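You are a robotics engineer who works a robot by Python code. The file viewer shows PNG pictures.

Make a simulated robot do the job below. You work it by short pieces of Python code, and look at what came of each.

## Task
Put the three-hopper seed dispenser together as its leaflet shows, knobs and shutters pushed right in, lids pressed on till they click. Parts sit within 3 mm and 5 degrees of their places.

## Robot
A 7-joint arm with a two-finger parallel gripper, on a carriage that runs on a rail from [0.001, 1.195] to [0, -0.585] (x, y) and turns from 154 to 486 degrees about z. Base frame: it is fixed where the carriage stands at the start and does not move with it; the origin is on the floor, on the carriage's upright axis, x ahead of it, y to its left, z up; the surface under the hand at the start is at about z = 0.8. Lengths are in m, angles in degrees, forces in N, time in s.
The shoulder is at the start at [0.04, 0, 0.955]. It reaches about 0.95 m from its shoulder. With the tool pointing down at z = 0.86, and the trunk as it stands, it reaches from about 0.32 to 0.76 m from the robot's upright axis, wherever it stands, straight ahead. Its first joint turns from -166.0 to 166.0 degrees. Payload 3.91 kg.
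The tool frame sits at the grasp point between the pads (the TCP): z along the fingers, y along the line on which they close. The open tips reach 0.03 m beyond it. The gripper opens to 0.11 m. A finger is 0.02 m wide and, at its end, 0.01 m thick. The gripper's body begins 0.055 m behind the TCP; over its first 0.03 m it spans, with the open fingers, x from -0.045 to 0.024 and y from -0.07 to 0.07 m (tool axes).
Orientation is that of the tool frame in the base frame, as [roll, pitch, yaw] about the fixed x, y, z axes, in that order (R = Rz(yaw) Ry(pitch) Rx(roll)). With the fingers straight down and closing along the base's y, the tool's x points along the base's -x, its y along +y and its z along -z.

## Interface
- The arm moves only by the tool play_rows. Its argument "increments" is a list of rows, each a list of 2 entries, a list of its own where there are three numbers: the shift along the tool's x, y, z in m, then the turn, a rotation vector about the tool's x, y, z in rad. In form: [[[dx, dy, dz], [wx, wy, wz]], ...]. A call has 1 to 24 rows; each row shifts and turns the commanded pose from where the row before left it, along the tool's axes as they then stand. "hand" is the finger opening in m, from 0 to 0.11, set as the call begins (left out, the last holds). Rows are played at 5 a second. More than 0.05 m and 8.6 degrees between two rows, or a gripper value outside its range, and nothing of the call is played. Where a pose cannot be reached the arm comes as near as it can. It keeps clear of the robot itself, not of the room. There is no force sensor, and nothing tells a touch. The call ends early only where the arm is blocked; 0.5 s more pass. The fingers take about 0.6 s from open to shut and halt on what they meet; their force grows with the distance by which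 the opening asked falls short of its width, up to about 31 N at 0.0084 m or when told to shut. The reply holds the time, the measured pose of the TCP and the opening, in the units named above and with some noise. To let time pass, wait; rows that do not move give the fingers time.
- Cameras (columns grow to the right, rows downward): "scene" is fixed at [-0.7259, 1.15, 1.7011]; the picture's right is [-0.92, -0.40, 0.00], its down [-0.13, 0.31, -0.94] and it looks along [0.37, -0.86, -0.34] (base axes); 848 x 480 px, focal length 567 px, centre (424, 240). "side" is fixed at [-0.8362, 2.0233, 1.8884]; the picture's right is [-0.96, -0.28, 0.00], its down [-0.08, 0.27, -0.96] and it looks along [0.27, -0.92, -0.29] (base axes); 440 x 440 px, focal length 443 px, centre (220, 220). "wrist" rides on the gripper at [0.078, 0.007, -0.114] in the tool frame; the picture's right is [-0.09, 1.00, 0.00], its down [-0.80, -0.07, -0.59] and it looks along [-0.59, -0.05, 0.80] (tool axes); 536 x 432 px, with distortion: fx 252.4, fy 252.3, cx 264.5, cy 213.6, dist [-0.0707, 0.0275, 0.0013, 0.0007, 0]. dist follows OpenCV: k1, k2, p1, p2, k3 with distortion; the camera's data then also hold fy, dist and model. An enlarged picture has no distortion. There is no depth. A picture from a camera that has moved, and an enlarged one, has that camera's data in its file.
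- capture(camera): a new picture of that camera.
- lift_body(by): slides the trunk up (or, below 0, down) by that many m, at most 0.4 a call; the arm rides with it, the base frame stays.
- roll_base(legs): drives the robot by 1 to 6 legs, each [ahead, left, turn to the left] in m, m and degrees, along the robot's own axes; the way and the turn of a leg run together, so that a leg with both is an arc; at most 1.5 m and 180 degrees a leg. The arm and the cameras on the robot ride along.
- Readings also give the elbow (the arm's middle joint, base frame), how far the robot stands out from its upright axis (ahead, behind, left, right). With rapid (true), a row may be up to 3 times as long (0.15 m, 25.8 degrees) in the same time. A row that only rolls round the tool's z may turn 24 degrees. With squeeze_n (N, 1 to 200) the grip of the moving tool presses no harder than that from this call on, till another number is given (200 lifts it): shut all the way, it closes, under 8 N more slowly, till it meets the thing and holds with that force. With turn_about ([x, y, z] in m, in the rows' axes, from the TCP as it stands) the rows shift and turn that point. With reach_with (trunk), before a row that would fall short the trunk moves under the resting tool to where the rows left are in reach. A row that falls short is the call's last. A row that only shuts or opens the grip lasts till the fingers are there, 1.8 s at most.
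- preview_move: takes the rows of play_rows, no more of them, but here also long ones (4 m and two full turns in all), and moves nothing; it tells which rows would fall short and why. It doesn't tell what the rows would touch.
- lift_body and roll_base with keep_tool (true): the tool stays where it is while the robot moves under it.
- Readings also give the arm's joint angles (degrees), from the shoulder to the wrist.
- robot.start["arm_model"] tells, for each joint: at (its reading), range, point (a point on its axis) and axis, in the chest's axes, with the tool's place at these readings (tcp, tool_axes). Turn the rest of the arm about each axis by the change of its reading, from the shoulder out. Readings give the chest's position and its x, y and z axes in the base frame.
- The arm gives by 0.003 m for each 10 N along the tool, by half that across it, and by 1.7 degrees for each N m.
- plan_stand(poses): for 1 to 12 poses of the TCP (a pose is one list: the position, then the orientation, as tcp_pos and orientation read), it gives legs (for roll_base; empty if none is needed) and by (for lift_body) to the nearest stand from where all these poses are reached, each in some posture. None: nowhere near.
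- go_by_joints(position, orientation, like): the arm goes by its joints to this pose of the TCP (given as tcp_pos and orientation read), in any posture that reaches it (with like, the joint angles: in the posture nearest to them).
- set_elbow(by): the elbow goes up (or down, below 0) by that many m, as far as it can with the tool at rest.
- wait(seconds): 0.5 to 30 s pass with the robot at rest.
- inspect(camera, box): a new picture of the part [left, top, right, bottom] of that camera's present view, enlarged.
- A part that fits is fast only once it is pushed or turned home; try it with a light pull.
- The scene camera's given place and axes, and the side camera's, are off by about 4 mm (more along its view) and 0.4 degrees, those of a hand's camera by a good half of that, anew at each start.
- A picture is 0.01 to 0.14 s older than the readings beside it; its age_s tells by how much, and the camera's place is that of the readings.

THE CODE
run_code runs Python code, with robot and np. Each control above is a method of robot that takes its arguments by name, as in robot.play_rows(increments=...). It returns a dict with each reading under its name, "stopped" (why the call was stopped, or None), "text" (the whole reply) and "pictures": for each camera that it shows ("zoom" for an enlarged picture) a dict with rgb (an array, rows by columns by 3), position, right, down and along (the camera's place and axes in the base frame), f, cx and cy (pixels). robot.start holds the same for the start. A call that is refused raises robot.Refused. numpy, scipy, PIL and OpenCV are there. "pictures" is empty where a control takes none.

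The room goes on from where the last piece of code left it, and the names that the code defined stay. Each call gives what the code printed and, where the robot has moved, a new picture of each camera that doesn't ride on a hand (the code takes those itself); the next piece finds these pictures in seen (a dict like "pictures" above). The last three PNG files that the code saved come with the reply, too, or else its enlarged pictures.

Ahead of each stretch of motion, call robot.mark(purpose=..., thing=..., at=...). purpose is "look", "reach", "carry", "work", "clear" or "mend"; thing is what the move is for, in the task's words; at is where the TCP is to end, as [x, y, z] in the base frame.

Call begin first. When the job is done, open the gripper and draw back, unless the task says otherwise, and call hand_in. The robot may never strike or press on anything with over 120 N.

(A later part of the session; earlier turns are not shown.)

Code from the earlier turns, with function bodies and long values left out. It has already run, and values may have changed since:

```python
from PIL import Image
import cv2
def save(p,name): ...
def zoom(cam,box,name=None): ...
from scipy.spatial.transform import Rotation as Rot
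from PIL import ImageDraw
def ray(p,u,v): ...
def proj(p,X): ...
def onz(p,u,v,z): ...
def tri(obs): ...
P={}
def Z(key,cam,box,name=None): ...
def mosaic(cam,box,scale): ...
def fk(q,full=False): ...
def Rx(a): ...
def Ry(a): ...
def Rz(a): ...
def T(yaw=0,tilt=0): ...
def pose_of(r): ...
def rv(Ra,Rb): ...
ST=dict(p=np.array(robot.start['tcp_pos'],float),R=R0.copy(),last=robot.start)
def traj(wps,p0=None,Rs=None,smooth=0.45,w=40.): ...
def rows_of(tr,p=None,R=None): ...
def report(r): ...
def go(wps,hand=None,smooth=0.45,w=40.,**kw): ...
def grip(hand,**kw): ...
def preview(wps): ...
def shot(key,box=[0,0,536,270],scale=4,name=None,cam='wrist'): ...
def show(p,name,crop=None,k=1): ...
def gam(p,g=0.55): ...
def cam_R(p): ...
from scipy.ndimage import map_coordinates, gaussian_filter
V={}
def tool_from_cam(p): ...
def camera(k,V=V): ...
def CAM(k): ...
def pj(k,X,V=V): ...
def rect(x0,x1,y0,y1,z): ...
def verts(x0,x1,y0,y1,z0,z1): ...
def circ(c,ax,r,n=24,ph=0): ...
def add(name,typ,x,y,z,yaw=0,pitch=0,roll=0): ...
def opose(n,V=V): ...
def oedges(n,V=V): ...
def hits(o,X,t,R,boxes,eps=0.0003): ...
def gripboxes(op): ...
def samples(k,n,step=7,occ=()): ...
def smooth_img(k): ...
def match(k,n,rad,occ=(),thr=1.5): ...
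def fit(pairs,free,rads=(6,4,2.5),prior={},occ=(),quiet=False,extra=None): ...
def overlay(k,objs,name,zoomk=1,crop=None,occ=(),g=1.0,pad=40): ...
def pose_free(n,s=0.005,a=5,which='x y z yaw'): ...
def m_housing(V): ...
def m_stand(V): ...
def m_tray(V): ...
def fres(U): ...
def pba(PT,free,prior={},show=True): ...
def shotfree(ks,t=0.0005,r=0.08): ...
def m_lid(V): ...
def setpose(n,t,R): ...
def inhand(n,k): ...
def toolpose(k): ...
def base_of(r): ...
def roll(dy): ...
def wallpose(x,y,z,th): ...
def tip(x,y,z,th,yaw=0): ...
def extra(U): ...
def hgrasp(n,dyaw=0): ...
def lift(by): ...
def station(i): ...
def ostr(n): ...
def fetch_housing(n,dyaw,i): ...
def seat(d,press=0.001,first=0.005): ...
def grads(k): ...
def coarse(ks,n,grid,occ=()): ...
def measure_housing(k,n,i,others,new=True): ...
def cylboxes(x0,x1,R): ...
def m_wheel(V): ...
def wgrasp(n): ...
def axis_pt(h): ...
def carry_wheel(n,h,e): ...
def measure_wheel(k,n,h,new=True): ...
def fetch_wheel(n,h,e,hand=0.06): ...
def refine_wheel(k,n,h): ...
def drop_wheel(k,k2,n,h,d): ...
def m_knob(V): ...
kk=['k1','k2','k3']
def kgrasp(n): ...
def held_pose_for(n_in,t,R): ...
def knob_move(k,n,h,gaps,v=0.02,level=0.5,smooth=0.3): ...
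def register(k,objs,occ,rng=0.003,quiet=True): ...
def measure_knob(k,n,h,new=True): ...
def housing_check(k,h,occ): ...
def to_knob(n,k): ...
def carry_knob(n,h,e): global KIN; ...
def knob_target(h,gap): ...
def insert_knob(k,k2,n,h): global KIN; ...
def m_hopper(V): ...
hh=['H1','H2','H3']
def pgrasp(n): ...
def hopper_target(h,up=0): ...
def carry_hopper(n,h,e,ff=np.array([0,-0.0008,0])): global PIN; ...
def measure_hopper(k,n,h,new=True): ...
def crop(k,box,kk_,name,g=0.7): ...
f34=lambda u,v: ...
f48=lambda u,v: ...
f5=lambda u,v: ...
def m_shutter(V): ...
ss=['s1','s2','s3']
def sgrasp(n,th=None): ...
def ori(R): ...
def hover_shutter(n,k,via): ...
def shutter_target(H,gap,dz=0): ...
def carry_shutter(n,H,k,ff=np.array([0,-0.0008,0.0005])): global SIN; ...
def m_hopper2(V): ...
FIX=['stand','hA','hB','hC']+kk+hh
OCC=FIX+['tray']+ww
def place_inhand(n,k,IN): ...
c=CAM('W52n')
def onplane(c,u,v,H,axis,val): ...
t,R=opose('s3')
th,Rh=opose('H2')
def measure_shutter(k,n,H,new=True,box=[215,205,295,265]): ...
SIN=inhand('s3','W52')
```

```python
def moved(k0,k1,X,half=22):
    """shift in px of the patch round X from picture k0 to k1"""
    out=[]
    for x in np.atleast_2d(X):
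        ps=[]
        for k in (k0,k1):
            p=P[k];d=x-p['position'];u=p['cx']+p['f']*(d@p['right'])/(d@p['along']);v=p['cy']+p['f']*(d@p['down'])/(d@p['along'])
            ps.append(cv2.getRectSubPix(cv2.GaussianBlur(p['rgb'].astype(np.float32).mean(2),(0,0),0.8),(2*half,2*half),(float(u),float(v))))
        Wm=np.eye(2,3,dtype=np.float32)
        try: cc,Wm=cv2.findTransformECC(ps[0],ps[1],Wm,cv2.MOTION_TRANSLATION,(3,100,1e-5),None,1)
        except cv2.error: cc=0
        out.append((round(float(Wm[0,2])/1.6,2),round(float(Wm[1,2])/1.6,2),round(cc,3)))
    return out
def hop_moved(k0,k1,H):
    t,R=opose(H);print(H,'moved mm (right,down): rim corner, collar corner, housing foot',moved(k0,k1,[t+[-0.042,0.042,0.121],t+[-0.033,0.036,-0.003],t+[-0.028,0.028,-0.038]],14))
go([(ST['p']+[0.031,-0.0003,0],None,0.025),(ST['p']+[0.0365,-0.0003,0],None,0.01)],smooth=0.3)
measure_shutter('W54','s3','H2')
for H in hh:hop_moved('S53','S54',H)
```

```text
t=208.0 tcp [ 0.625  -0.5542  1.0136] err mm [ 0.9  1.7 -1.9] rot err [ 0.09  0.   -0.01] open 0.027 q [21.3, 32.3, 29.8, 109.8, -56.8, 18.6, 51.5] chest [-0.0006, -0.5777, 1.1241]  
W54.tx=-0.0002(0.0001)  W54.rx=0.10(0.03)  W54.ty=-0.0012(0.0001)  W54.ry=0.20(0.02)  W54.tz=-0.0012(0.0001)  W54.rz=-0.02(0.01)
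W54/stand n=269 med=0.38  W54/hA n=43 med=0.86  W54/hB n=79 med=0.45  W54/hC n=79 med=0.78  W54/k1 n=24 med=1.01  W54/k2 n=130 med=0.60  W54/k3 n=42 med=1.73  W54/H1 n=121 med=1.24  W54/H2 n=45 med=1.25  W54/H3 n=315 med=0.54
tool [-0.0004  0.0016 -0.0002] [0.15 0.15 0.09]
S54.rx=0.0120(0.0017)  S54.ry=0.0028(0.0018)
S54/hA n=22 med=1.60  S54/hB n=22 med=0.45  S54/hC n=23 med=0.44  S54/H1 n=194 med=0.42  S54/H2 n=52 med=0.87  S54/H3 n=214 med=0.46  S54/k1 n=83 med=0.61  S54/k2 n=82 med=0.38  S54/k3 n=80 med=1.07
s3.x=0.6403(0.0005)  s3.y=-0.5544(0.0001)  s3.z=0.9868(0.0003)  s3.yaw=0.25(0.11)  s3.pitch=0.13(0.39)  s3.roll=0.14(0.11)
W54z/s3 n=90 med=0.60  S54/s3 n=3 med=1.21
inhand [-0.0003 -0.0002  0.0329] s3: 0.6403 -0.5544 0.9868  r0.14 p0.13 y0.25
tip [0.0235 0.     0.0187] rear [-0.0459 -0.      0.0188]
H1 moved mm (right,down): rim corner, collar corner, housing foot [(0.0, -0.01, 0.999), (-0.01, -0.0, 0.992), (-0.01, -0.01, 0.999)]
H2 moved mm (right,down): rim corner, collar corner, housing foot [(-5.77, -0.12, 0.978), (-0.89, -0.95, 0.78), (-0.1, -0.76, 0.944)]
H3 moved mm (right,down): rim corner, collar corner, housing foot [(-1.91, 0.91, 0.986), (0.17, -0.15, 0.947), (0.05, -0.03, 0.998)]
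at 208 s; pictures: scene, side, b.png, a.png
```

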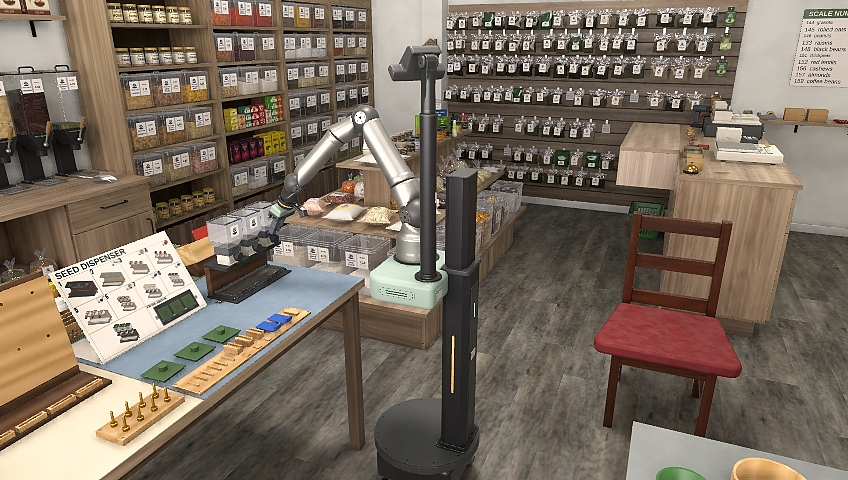

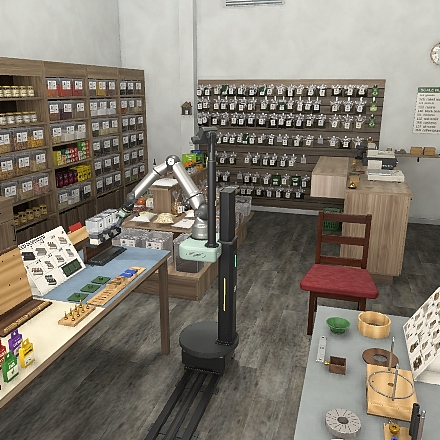

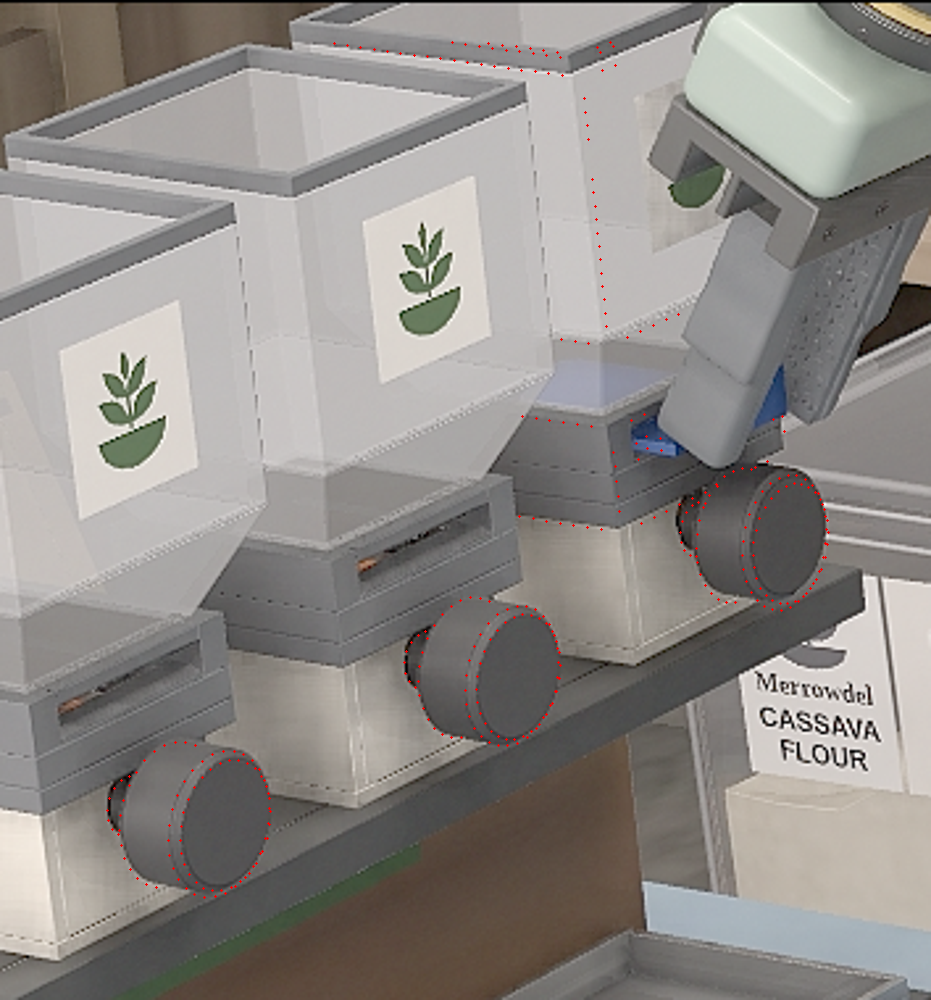

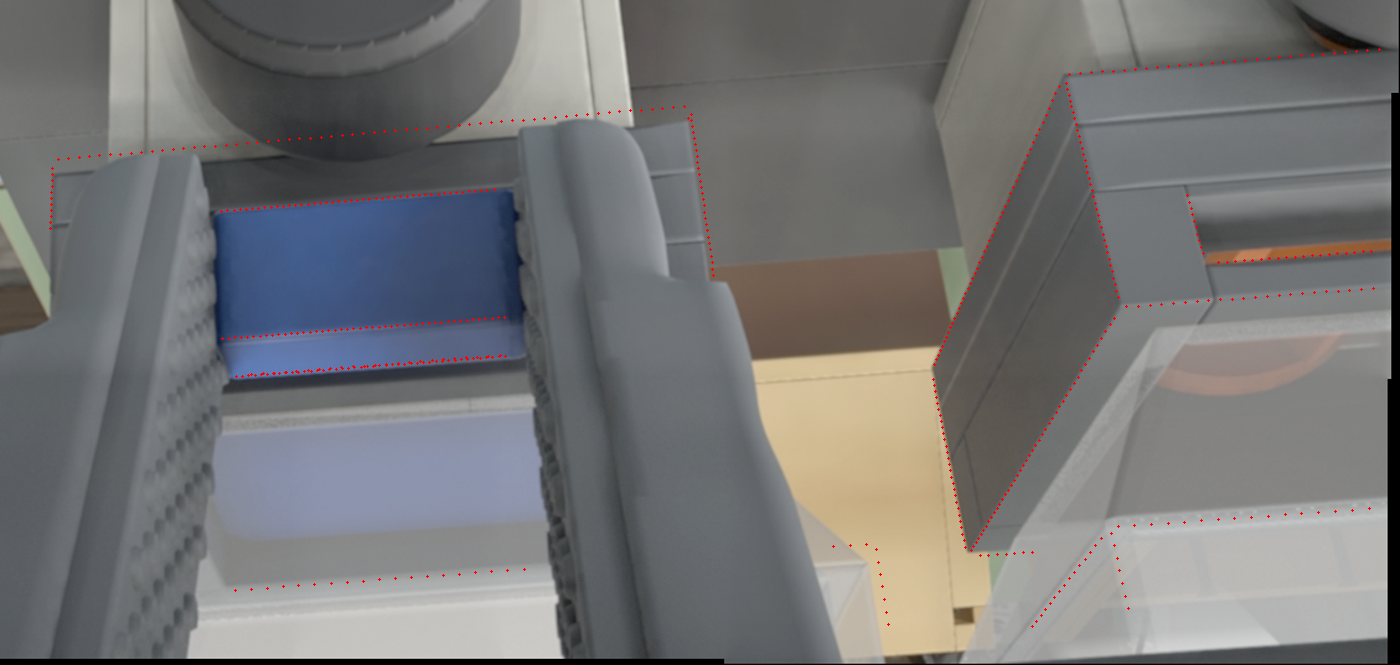

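```python
SAVE={k:v for k,v in V.items()}
shot('S54b',[205,190,305,280],6,cam='scene');P['S54b']['tcp'],P['S54b']['Rt']=toolpose('W54')
V['S54b.rx']=V['S54.rx']=0.013;V['S54b.ry']=V['S54.ry']=0.002
occ=OCC+['s3']
for a in shotfree(['W54']):V[a]=0.
register('W54',['stand','hB','hC','k1','k2','H1','H3'],occ)
for a in shotfree(['W54']): V[a.replace('W54','W54z')]=V[a]
V['H2.pitch']=1.3;V['H2.x']+=0.001;V['H2.z']+=0.0006
fit([('W54z','H2'),('S54b','H2'),('W54','H2')],pose_free('H2',0.001,1,'x y z pitch roll yaw'),rads=(6,4,2.5),occ=occ)
overlay('S54b',['H2','hA','k3'],'a1.png',zoomk=None,occ=occ,g=0.55)
place_inhand('s3','W54',SIN)
t,R=opose('s3');th,Rh=opose('H2');print('tip',(Rh.T@(t+R@[V['sh.L'],0,0.0016]-th)).round(4),'rear',(Rh.T@(t+R@[0,0,0.0016]-th)).round(4))
im=P['W54z']['rgb'][420:720,230:620].astype(float);im=np.clip((im-60)*2.2,0,255).astype(np.uint8)
I=Image.fromarray(im).resize((390*4,300*4),Image.BICUBIC);d=ImageDraw.Draw(I)
def dots(X,col):
    for u,v in (pj('W54z',X)-[230,420])*4: d.ellipse([u-2,v-2,u+2,v+2],fill=col)
ys=np.linspace(-0.02,0.02,12)
dots([t+R@[V['sh.L'],y,0.003] for y in ys]+[t+R@[V['sh.L']-0.0034,-0.0232,0.003]],(255,0,0))
dots([th+Rh@[0.024,y,0.025] for y in ys],(0,255,0))
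dots([th+Rh@[0.024,y,0.0185] for y in ys+0.001],(255,255,0))
I.save('a2.png')
```

```text
W54.tx=-0.0002(0.0001)  W54.rx=0.08(0.04)  W54.ty=-0.0013(0.0001)  W54.ry=0.20(0.02)  W54.tz=-0.0011(0.0001)  W54.rz=-0.00(0.01)
W54/stand n=269 med=0.35  W54/hB n=79 med=0.42  W54/hC n=80 med=0.77  W54/k1 n=24 med=0.97  W54/k2 n=128 med=0.52  W54/H1 n=121 med=1.25  W54/H3 n=314 med=0.57
tool [-0.0004  0.0016 -0.0003] [0.16 0.13 0.09]
H2.x=0.6868(0.0001)  H2.y=-0.5544(0.0001)  H2.z=0.9698(0.0001)  H2.pitch=1.79(0.10)  H2.roll=-0.02(0.07)  H2.yaw=0.24(0.23)
W54z/H2 n=94 med=0.55  S54b/H2 n=138 med=0.41  W54/H2 n=73 med=0.41
tip [0.023  0.0003 0.0183] rear [-0.0464  0.0002  0.0167]
at 208 s; pictures: a1.png, a2.png
```

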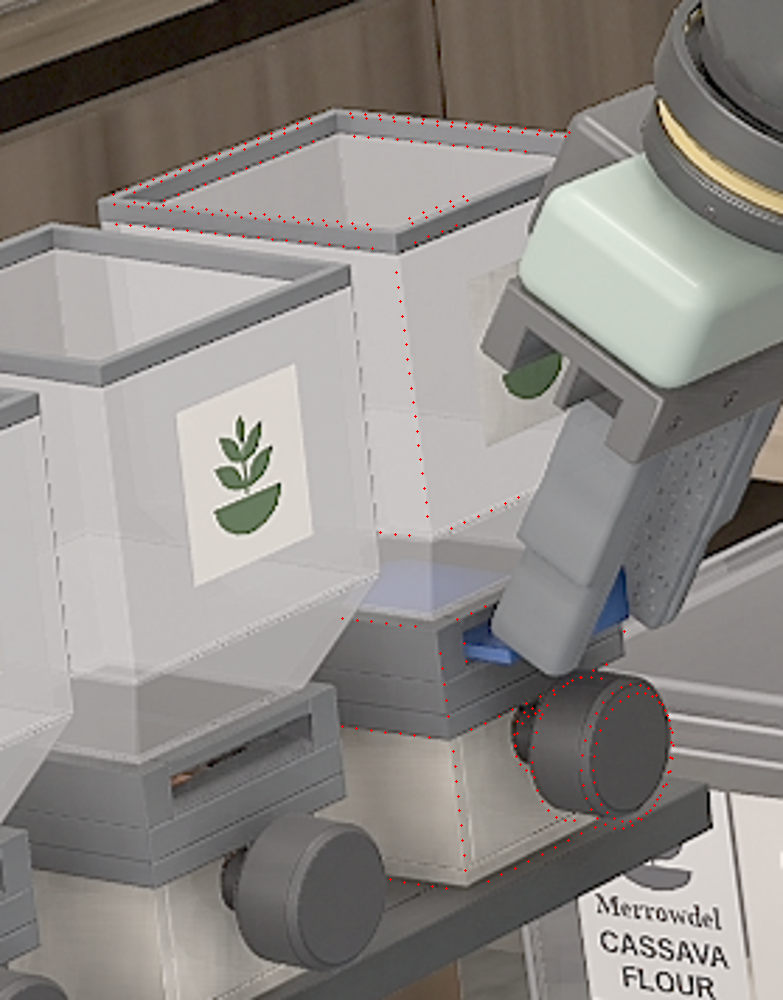

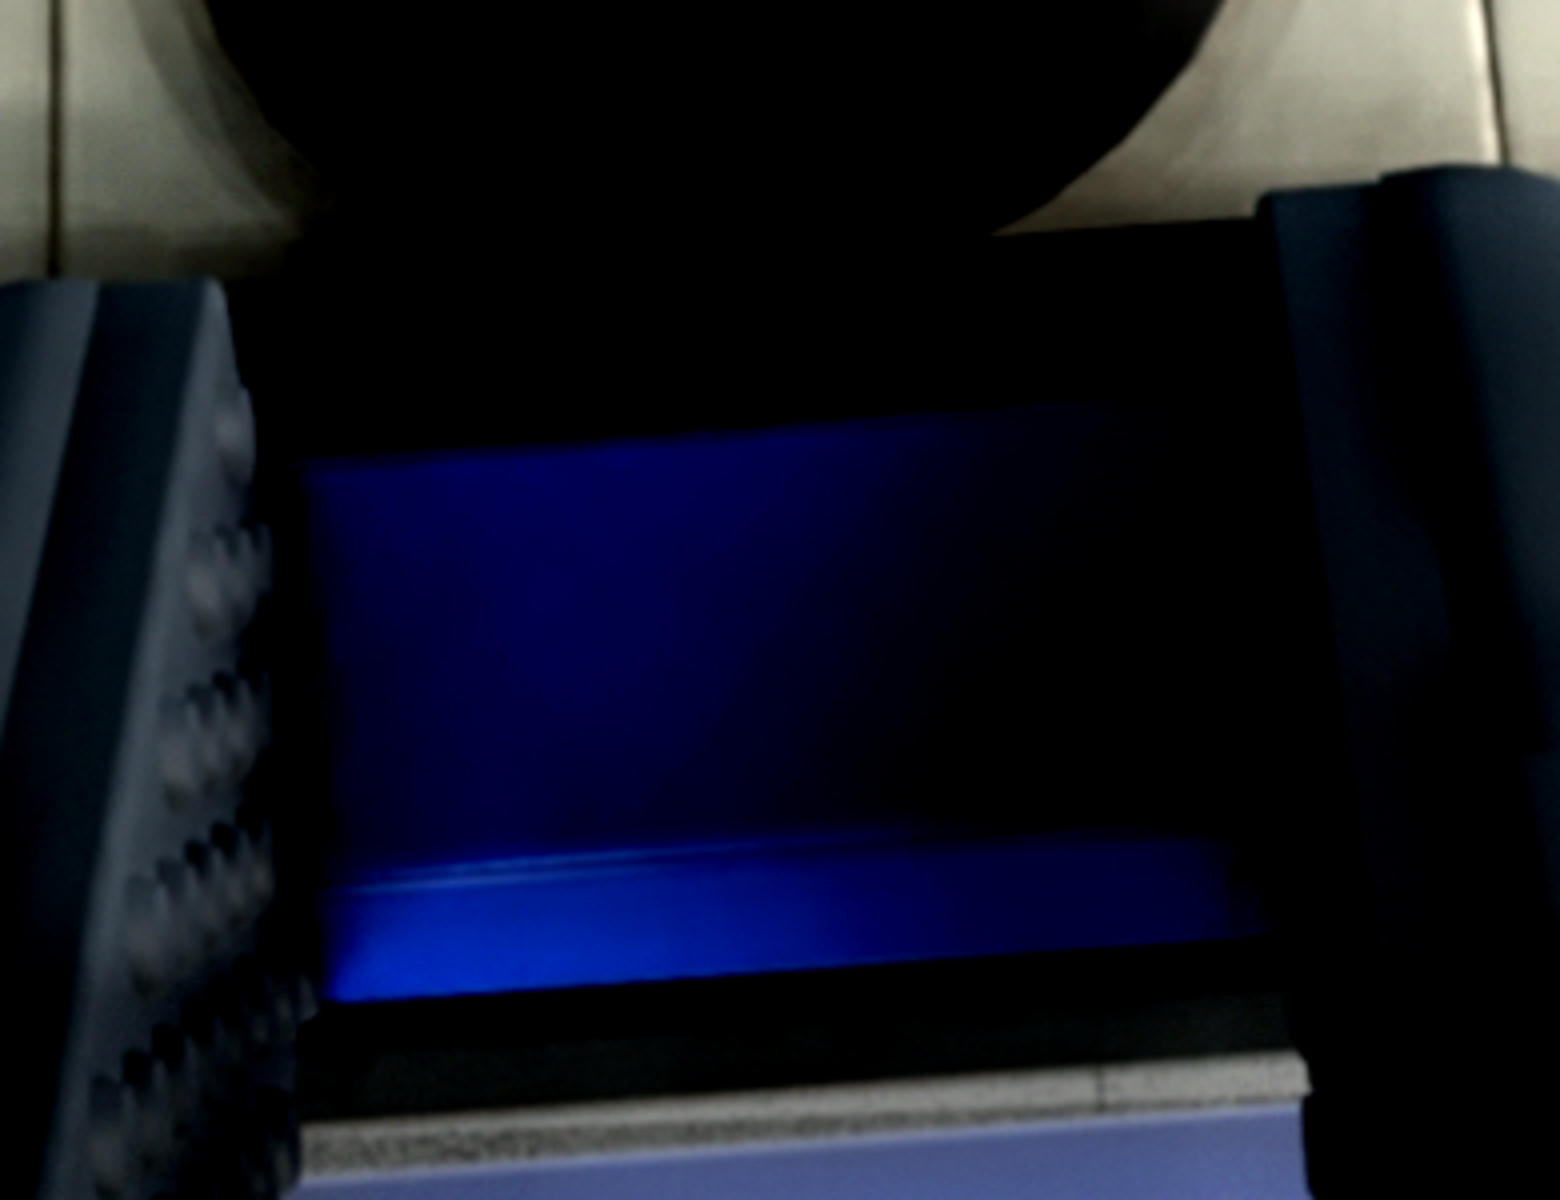

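```python
shot('W54y',[215,195,310,250],6)
for a in shotfree(['W54']): V[a.replace('W54','W54y')]=V[a]
im=P['W54y']['rgb'].astype(float);print(im.shape)
lo,hi=np.percentile(im[120:230,150:420],[1,99]);im=np.clip((im-lo)/(hi-lo)*220+15,0,255).astype(np.uint8)
kz=2.7
I=Image.fromarray(im).resize((int(im.shape[1]*kz),int(im.shape[0]*kz)),Image.BICUBIC);d=ImageDraw.Draw(I)
def dots(X,col):
    for u,v in (pj('W54y',X))*kz: d.ellipse([u-2,v-2,u+2,v+2],fill=col)
dots([t+R@[V['sh.L'],y,0.003] for y in ys]+[t+R@[V['sh.L']-0.0034,-0.0232,0.003]],(255,0,0))
dots([th+Rh@[0.024,y,0.025] for y in ys],(0,255,0))
dots([th+Rh@[0.024,y,0.0185] for y in ys+0.001],(255,255,0))
I.save('a2.png')
crop('W1leaf',(0,0,684,454),2.2,'a3.png',g=1)
```

```text
(434, 565, 3)
at 208 s; pictures: a2.png, a3.png
```

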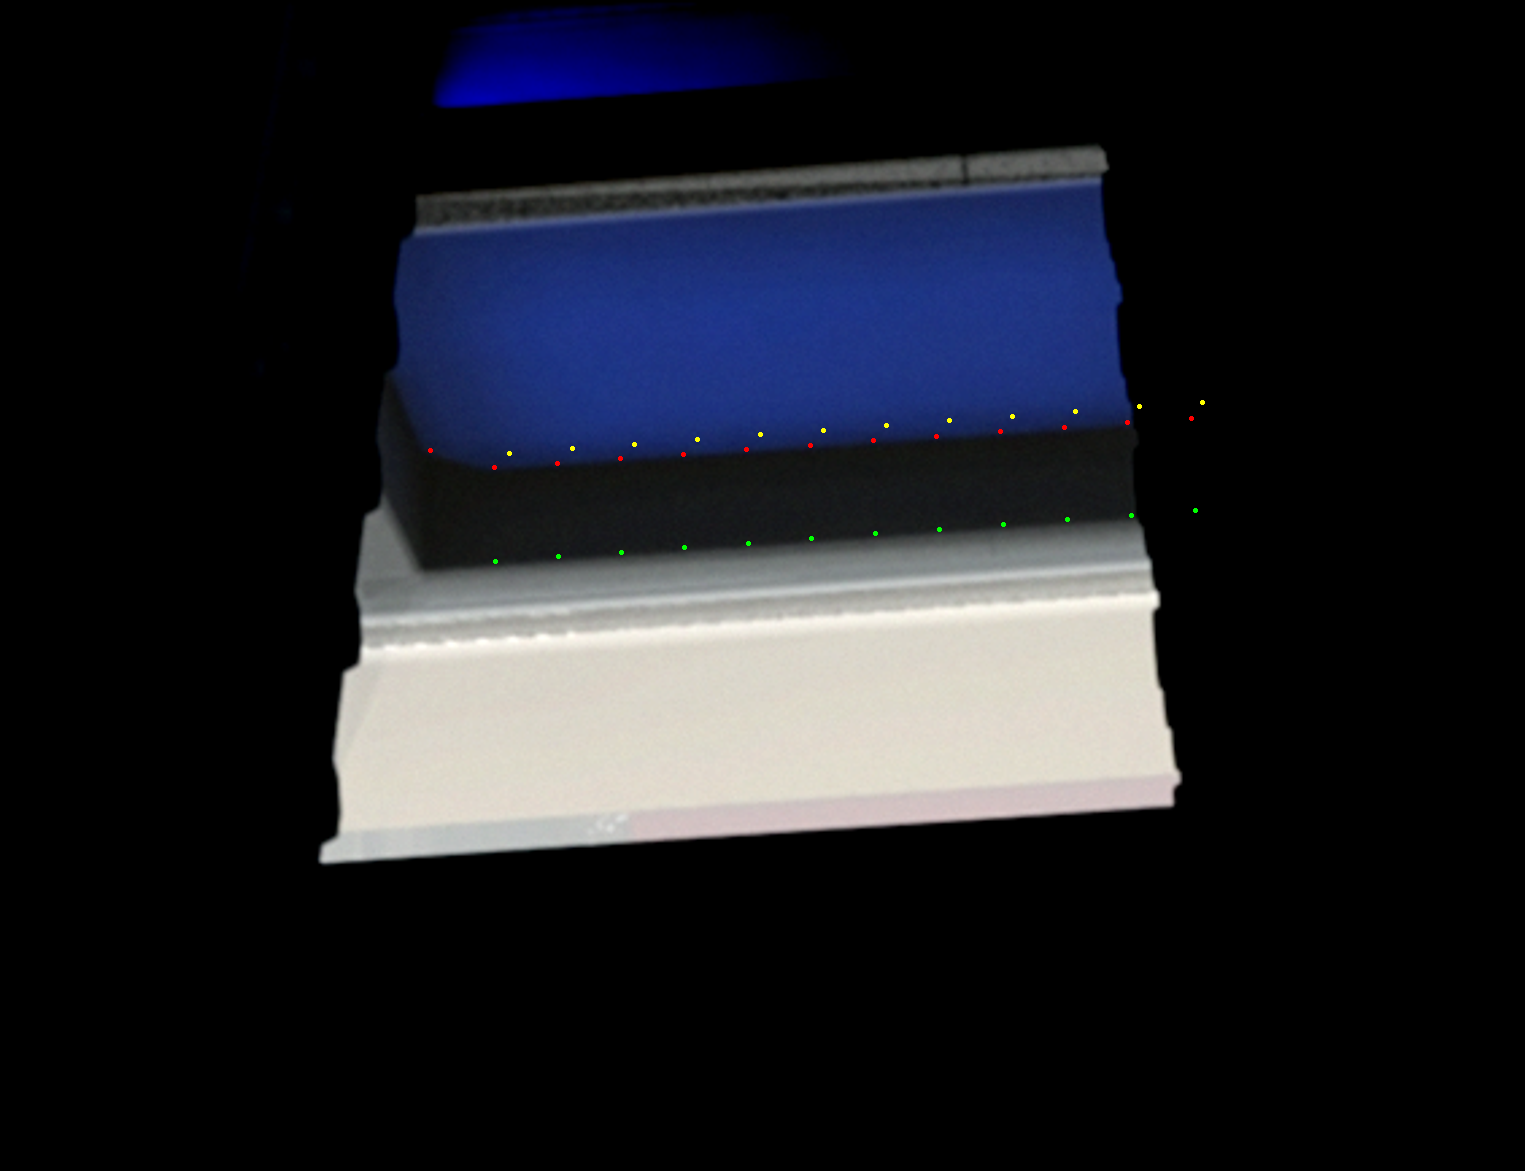

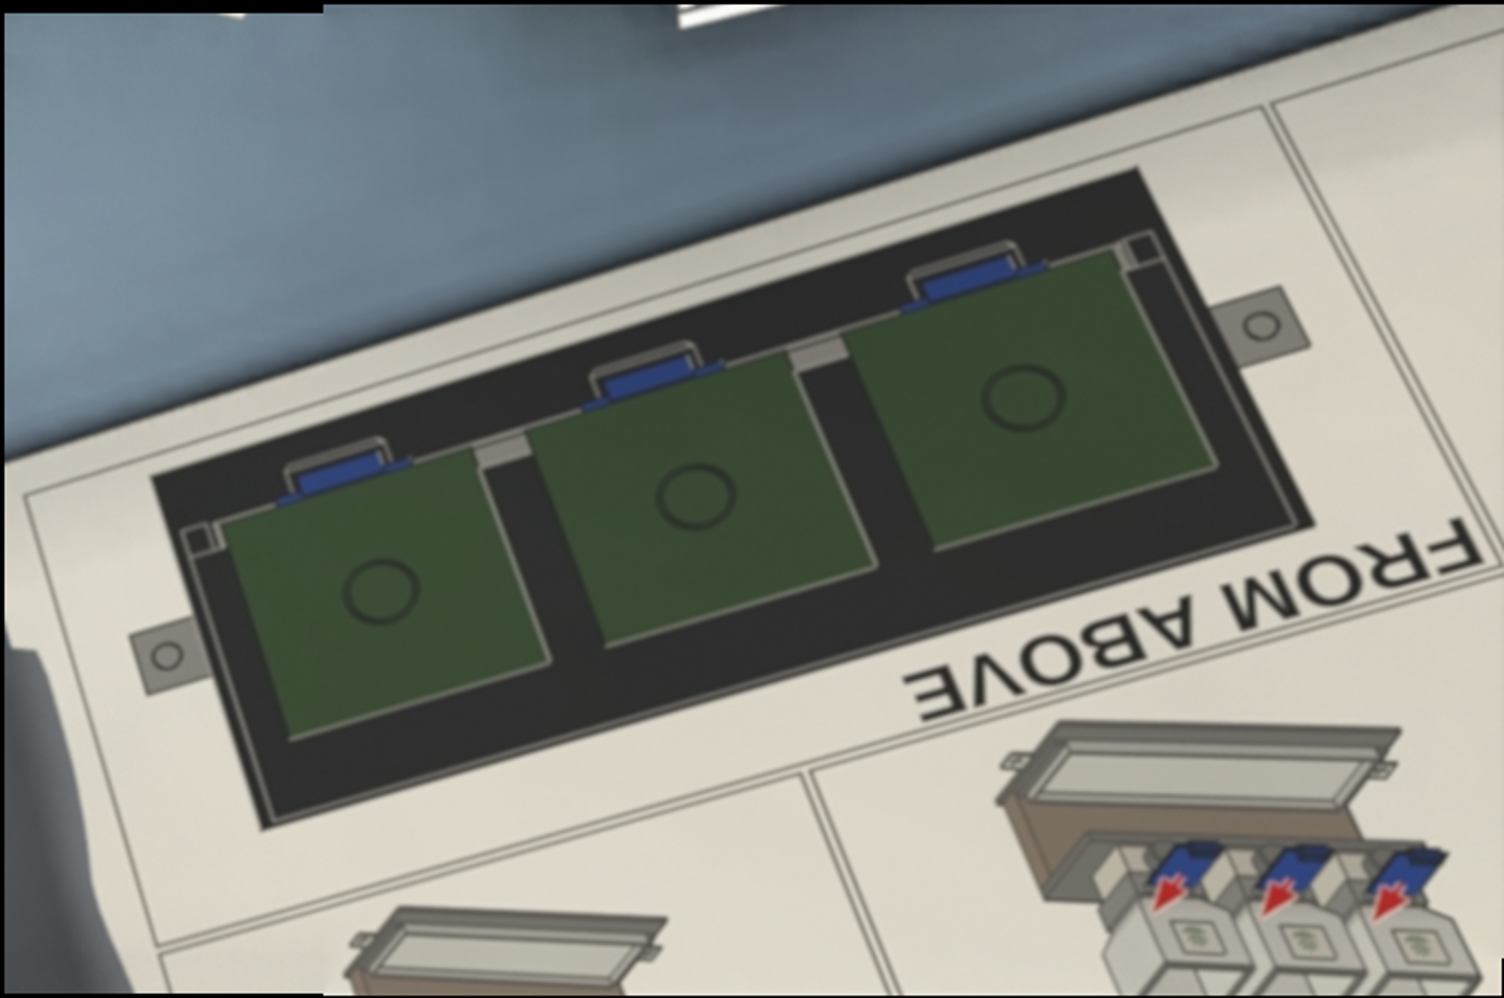

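```python
for a in 'x y z pitch roll yaw'.split(): V['H2.'+a]=SAVE['H2.'+a]
go([(ST['p']+[-0.0012,0,-0.0005],None,0.005)],smooth=0.2)
measure_shutter('W55','s3','H2')
for H in ['H2']:hop_moved('S53','S55',H)
```

```text
t=208.7 tcp [ 0.6248 -0.5542  1.0136] err mm [ 1.9  1.7 -1.4] rot err [0.17 0.   0.04] open 0.027 q [21.3, 32.2, 29.7, 109.9, -56.8, 18.4, 51.5] chest [-0.0007, -0.5776, 1.1241]  
W55.tx=-0.0001(0.0001)  W55.rx=0.08(0.03)  W55.ty=-0.0013(0.0001)  W55.ry=0.20(0.02)  W55.tz=-0.0012(0.0001)  W55.rz=-0.01(0.01)
W55/stand n=270 med=0.40  W55/hA n=44 med=0.74  W55/hB n=79 med=0.45  W55/hC n=77 med=0.72  W55/k1 n=23 med=0.92  W55/k2 n=133 med=0.57  W55/k3 n=33 med=1.52  W55/H1 n=122 med=0.99  W55/H2 n=48 med=1.92  W55/H3 n=316 med=0.47
tool [0.0006 0.0015 0.0002] [0.16 0.07 0.15]
S55.rx=0.0121(0.0017)  S55.ry=0.0029(0.0018)
S55/hA n=21 med=1.56  S55/hB n=22 med=0.47  S55/hC n=23 med=0.44  S55/H1 n=194 med=0.42  S55/H2 n=52 med=1.01  S55/H3 n=213 med=0.45  S55/k1 n=82 med=0.62  S55/k2 n=82 med=0.38  S55/k3 n=79 med=1.06
s3.x=0.6401(0.0005)  s3.y=-0.5544(0.0001)  s3.z=0.9868(0.0003)  s3.yaw=0.30(0.11)  s3.pitch=0.10(0.38)  s3.roll=0.17(0.10)
W55z/s3 n=89 med=0.38  S55/s3 n=3 med=1.17
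inhand [-0.0002 -0.0002  0.0329] s3: 0.6401 -0.5544 0.9868  r0.17 p0.10 y0.30
tip [0.0233 0.0001 0.0186] rear [-0.0461 -0.      0.0188]
H2 moved mm (right,down): rim corner, collar corner, housing foot [(-5.89, -0.15, 0.941), (-0.85, -0.99, 0.806), (-0.03, -0.8, 0.944)]
at 209 s; pictures: scene, side, b.png, a.png
```

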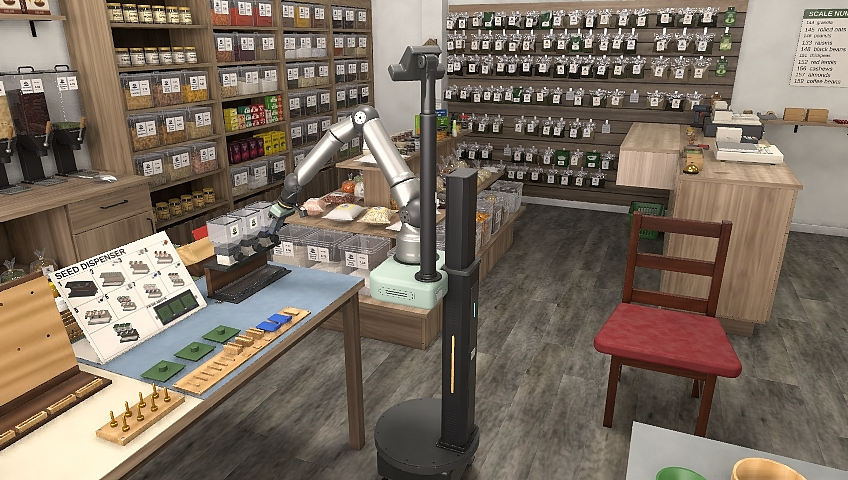

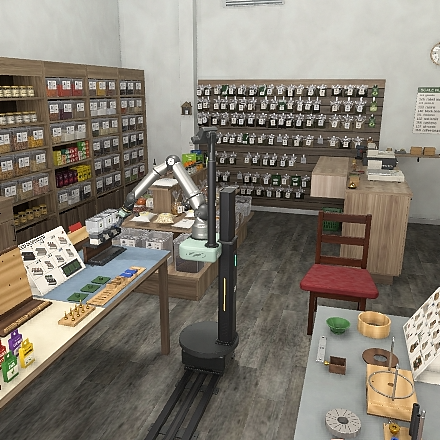

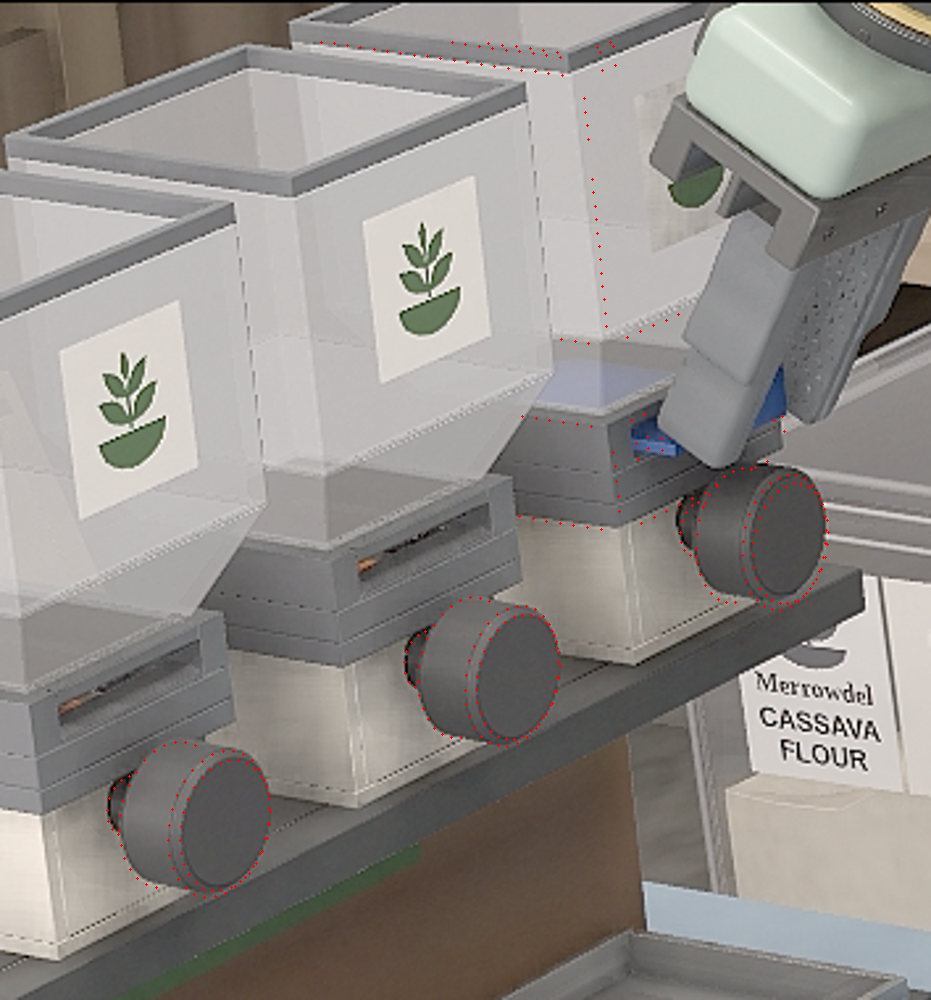

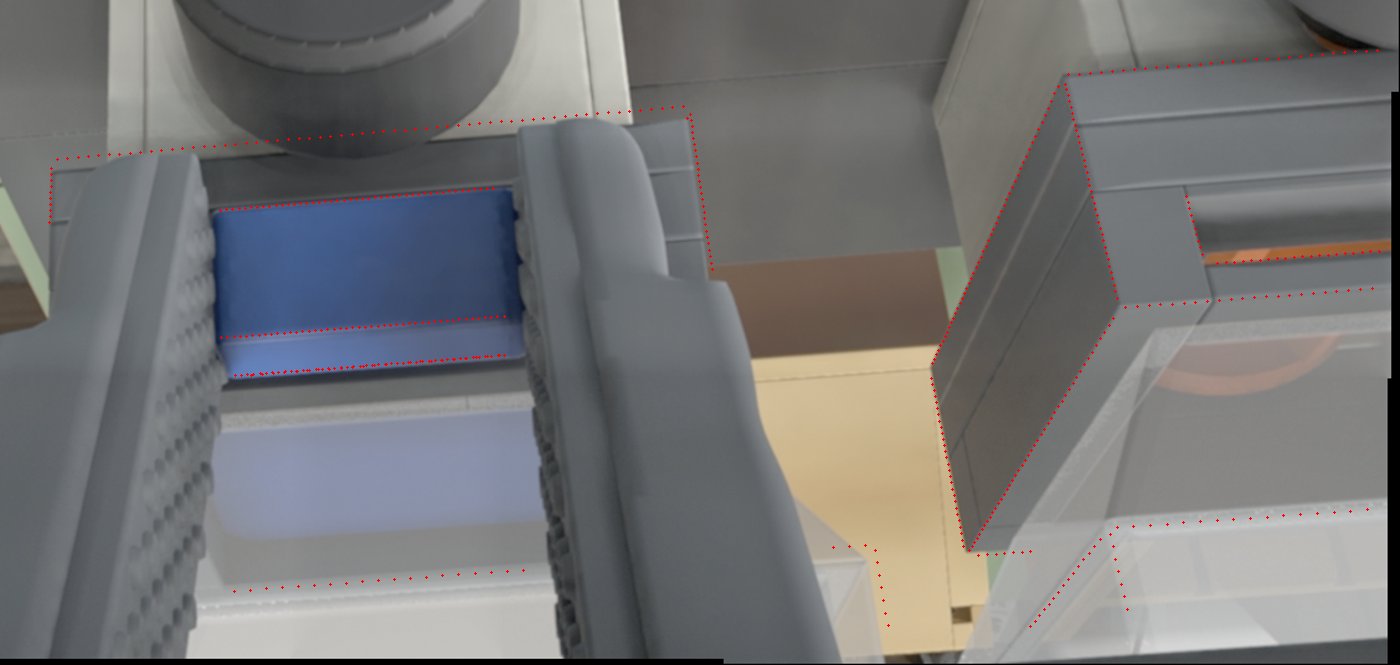

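```python
robot.mark(purpose='clear',thing='shutter',at=(ST['p']+[-0.03,0,0.02]).tolist())
grip(0.04)
def check_station(k,n,H,h,ref=None,box=[215,205,295,265]):
    s='S'+k[1:];z=k+'z'
    shot(k,[0,20,536,260],4);shot(z,[190,90,400,240],6);shot(s,box,6,cam='scene')
    done=[q for q in ss if V[q+'.z']>0.9 and q!=n];occ=OCC+done+[n]
    register(k,[q for q in FIX if q not in (H,h,{'hA':'k3','hB':'k2','hC':'k1'}[h])]+done,occ)
    for a in shotfree([k]): V[a.replace(k,z)]=V[a]
    P[s]['tcp'],P[s]['Rt']=toolpose(k);V[s+'.rx']=0.013;V[s+'.ry']=0.002
    fit([(z,H),(s,H)],pose_free(H,0.0007,0.6,'x y z pitch roll yaw'),rads=(5,3,2.5),occ=occ)
    t,R=opose(H);setpose(n,t+R@[-0.046,0,0.015],R)
    coarse([z],n,{n+'.x':(0.003,0.0003)},occ)
    f=pose_free(n,0.001,0.5,'x y yaw');f[n+'.z']=0.0002
    fit([(z,n),(s,n)],f,rads=(4,3,2.5),occ=occ)
    ts,Rs=opose(n);print('shutter rear in hopper',(R.T@(ts-t)).round(4))
    if ref: hop_moved(ref,s,H)
    overlay(s,[n,H,h]+kk,'b.png',zoomk=None,occ=occ,g=0.55);overlay(z,[n]+hh,'a.png',zoomk=None,occ=occ,g=0.6)
check_station('W56','s3','H2','hA','S53')
```

```text
t=209.3 tcp [ 0.6241 -0.5542  1.0138] err mm [ 1.2  1.7 -1.2] rot err [0.09 0.   0.09] open 0.0403 q [21.2, 32.3, 29.6, 109.9, -56.9, 18.4, 51.6] chest [-0.0006, -0.5776, 1.1241]  
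W56.tx=0.0003(0.0001)  W56.rx=0.06(0.04)  W56.ty=-0.0001(0.0001)  W56.ry=0.09(0.02)  W56.tz=-0.0003(0.0001)  W56.rz=-0.07(0.01)
W56/stand n=256 med=0.35  W56/hB n=79 med=0.38  W56/hC n=81 med=0.65  W56/k1 n=24 med=0.83  W56/k2 n=134 med=0.59  W56/H1 n=120 med=1.04  W56/H3 n=308 med=0.54
tool [ 0.0007  0.0015 -0.0007] [0.16 0.08 0.19]
H2.x=0.6849(0.0003)  H2.y=-0.5542(0.0006)  H2.z=0.9692(0.0003)  H2.pitch=0.48(0.23)  H2.roll=0.06(0.21)  H2.yaw=0.29(0.32)
W56z/H2 n=102 med=1.11  S56/H2 n=59 med=0.35
coarse {'s3.x': 0.0003}
s3.x=0.6393(0.0003)  s3.y=-0.5541(0.0001)  s3.yaw=0.08(0.31)  s3.z=0.9846(0.0002)
W56z/s3 n=104 med=0.54  S56/s3 n=6 med=0.57
shutter rear in hopper [-0.0457  0.0004  0.0151]
H2 moved mm (right,down): rim corner, collar corner, housing foot [(1.01, -0.11, 0.988), (-1.3, 1.22, 0.856), (-0.05, -0.05, 0.986)]
at 209 s; pictures: scene, side, b.png, a.png
```

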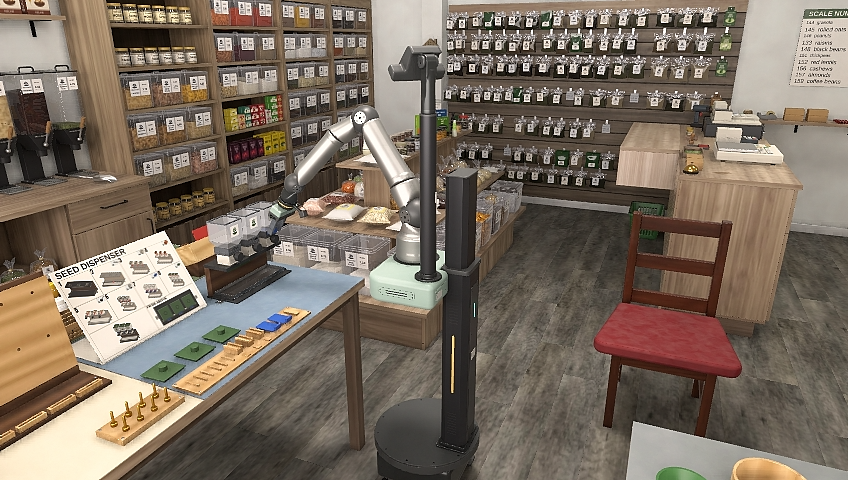

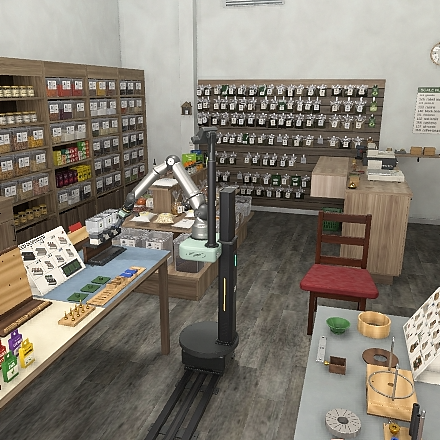

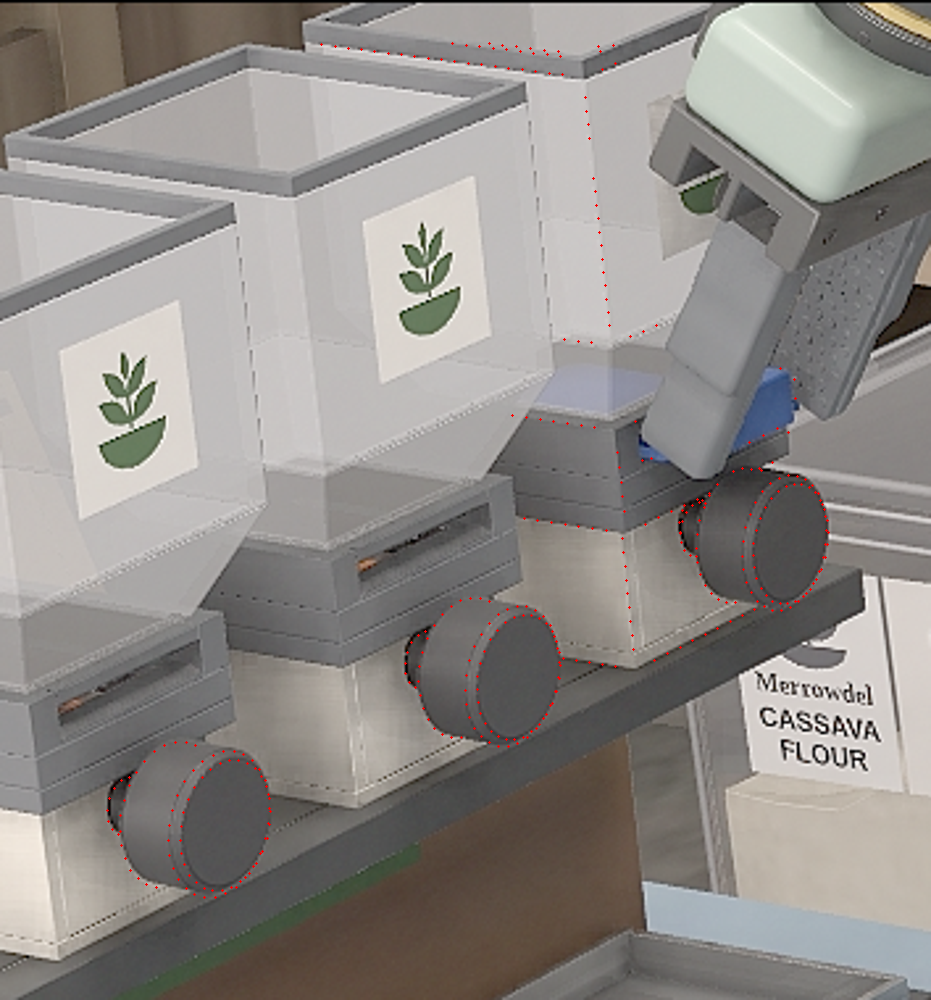

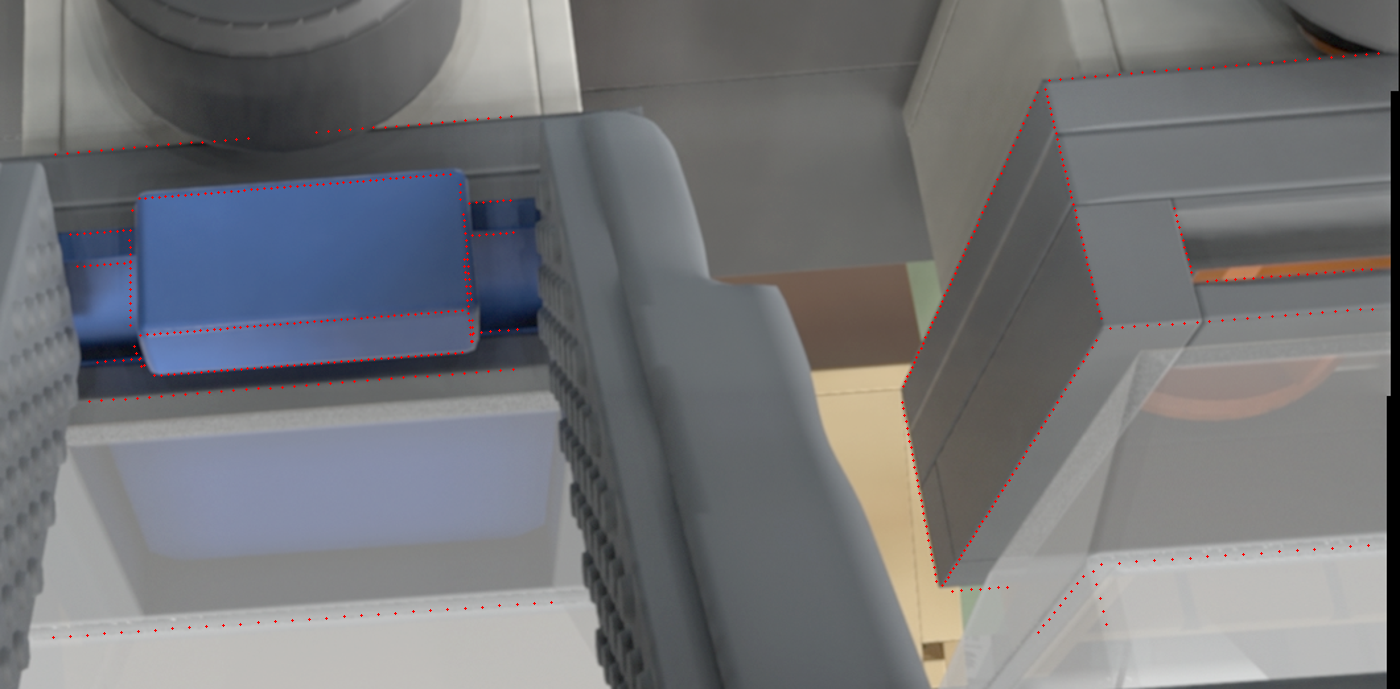

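```python
def depth_view(k,H,name='a2.png'):
    y=k+'y';shot(y,[205,150,325,245],6)
    for a in shotfree([k]): V[a.replace(k,y)]=V[a]
    th,Rh=opose(H);c=CAM(y);im=P[y]['rgb'].astype(float)
    # profiles down the picture at a few y of the hopper
    out=[]
    for yy in (-0.008,0.0,0.008):
        zs=np.arange(0.014,0.029,0.0001);uv=pj(y,[th+Rh@[0.024,yy,z] for z in zs])
        pr=np.stack([map_coordinates(gaussian_filter(im[:,:,ch],(0.7,3)),[uv[:,1],uv[:,0]],order=1) for ch in range(3)],1)
        b=pr[:,2]-pr[:,0];g=np.gradient(b);i=np.argmin(g[:75]);gl=np.gradient(pr.sum(1));j=95+np.argmax(gl[95:125])
        out.append((round(zs[i],4),round(zs[j],4)))
    print('tip line and wall top as heights on the back wall',out,'view slope',((camera(y)[0]-th)[2]-0.018)/(0.024-(camera(y)[0]-th)[0]))
    I=Image.fromarray(gam(P[y],0.7)).resize((im.shape[1]*2,im.shape[0]*2),Image.BICUBIC);I.save(name)
depth_view('W56','H2')
shot('S56b',[205,190,305,280],6,cam='scene')
crop('S56b',(260,205,470,355),6,'a1.png',g=0.55)
```

```text
tip line and wall top as heights on the back wall [(np.float64(0.0185), np.float64(0.0253)), (np.float64(0.0186), np.float64(0.0253)), (np.float64(0.0186), np.float64(0.0253))] view slope 0.4077507196420019
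at 209 s; pictures: a2.png, a1.png
```

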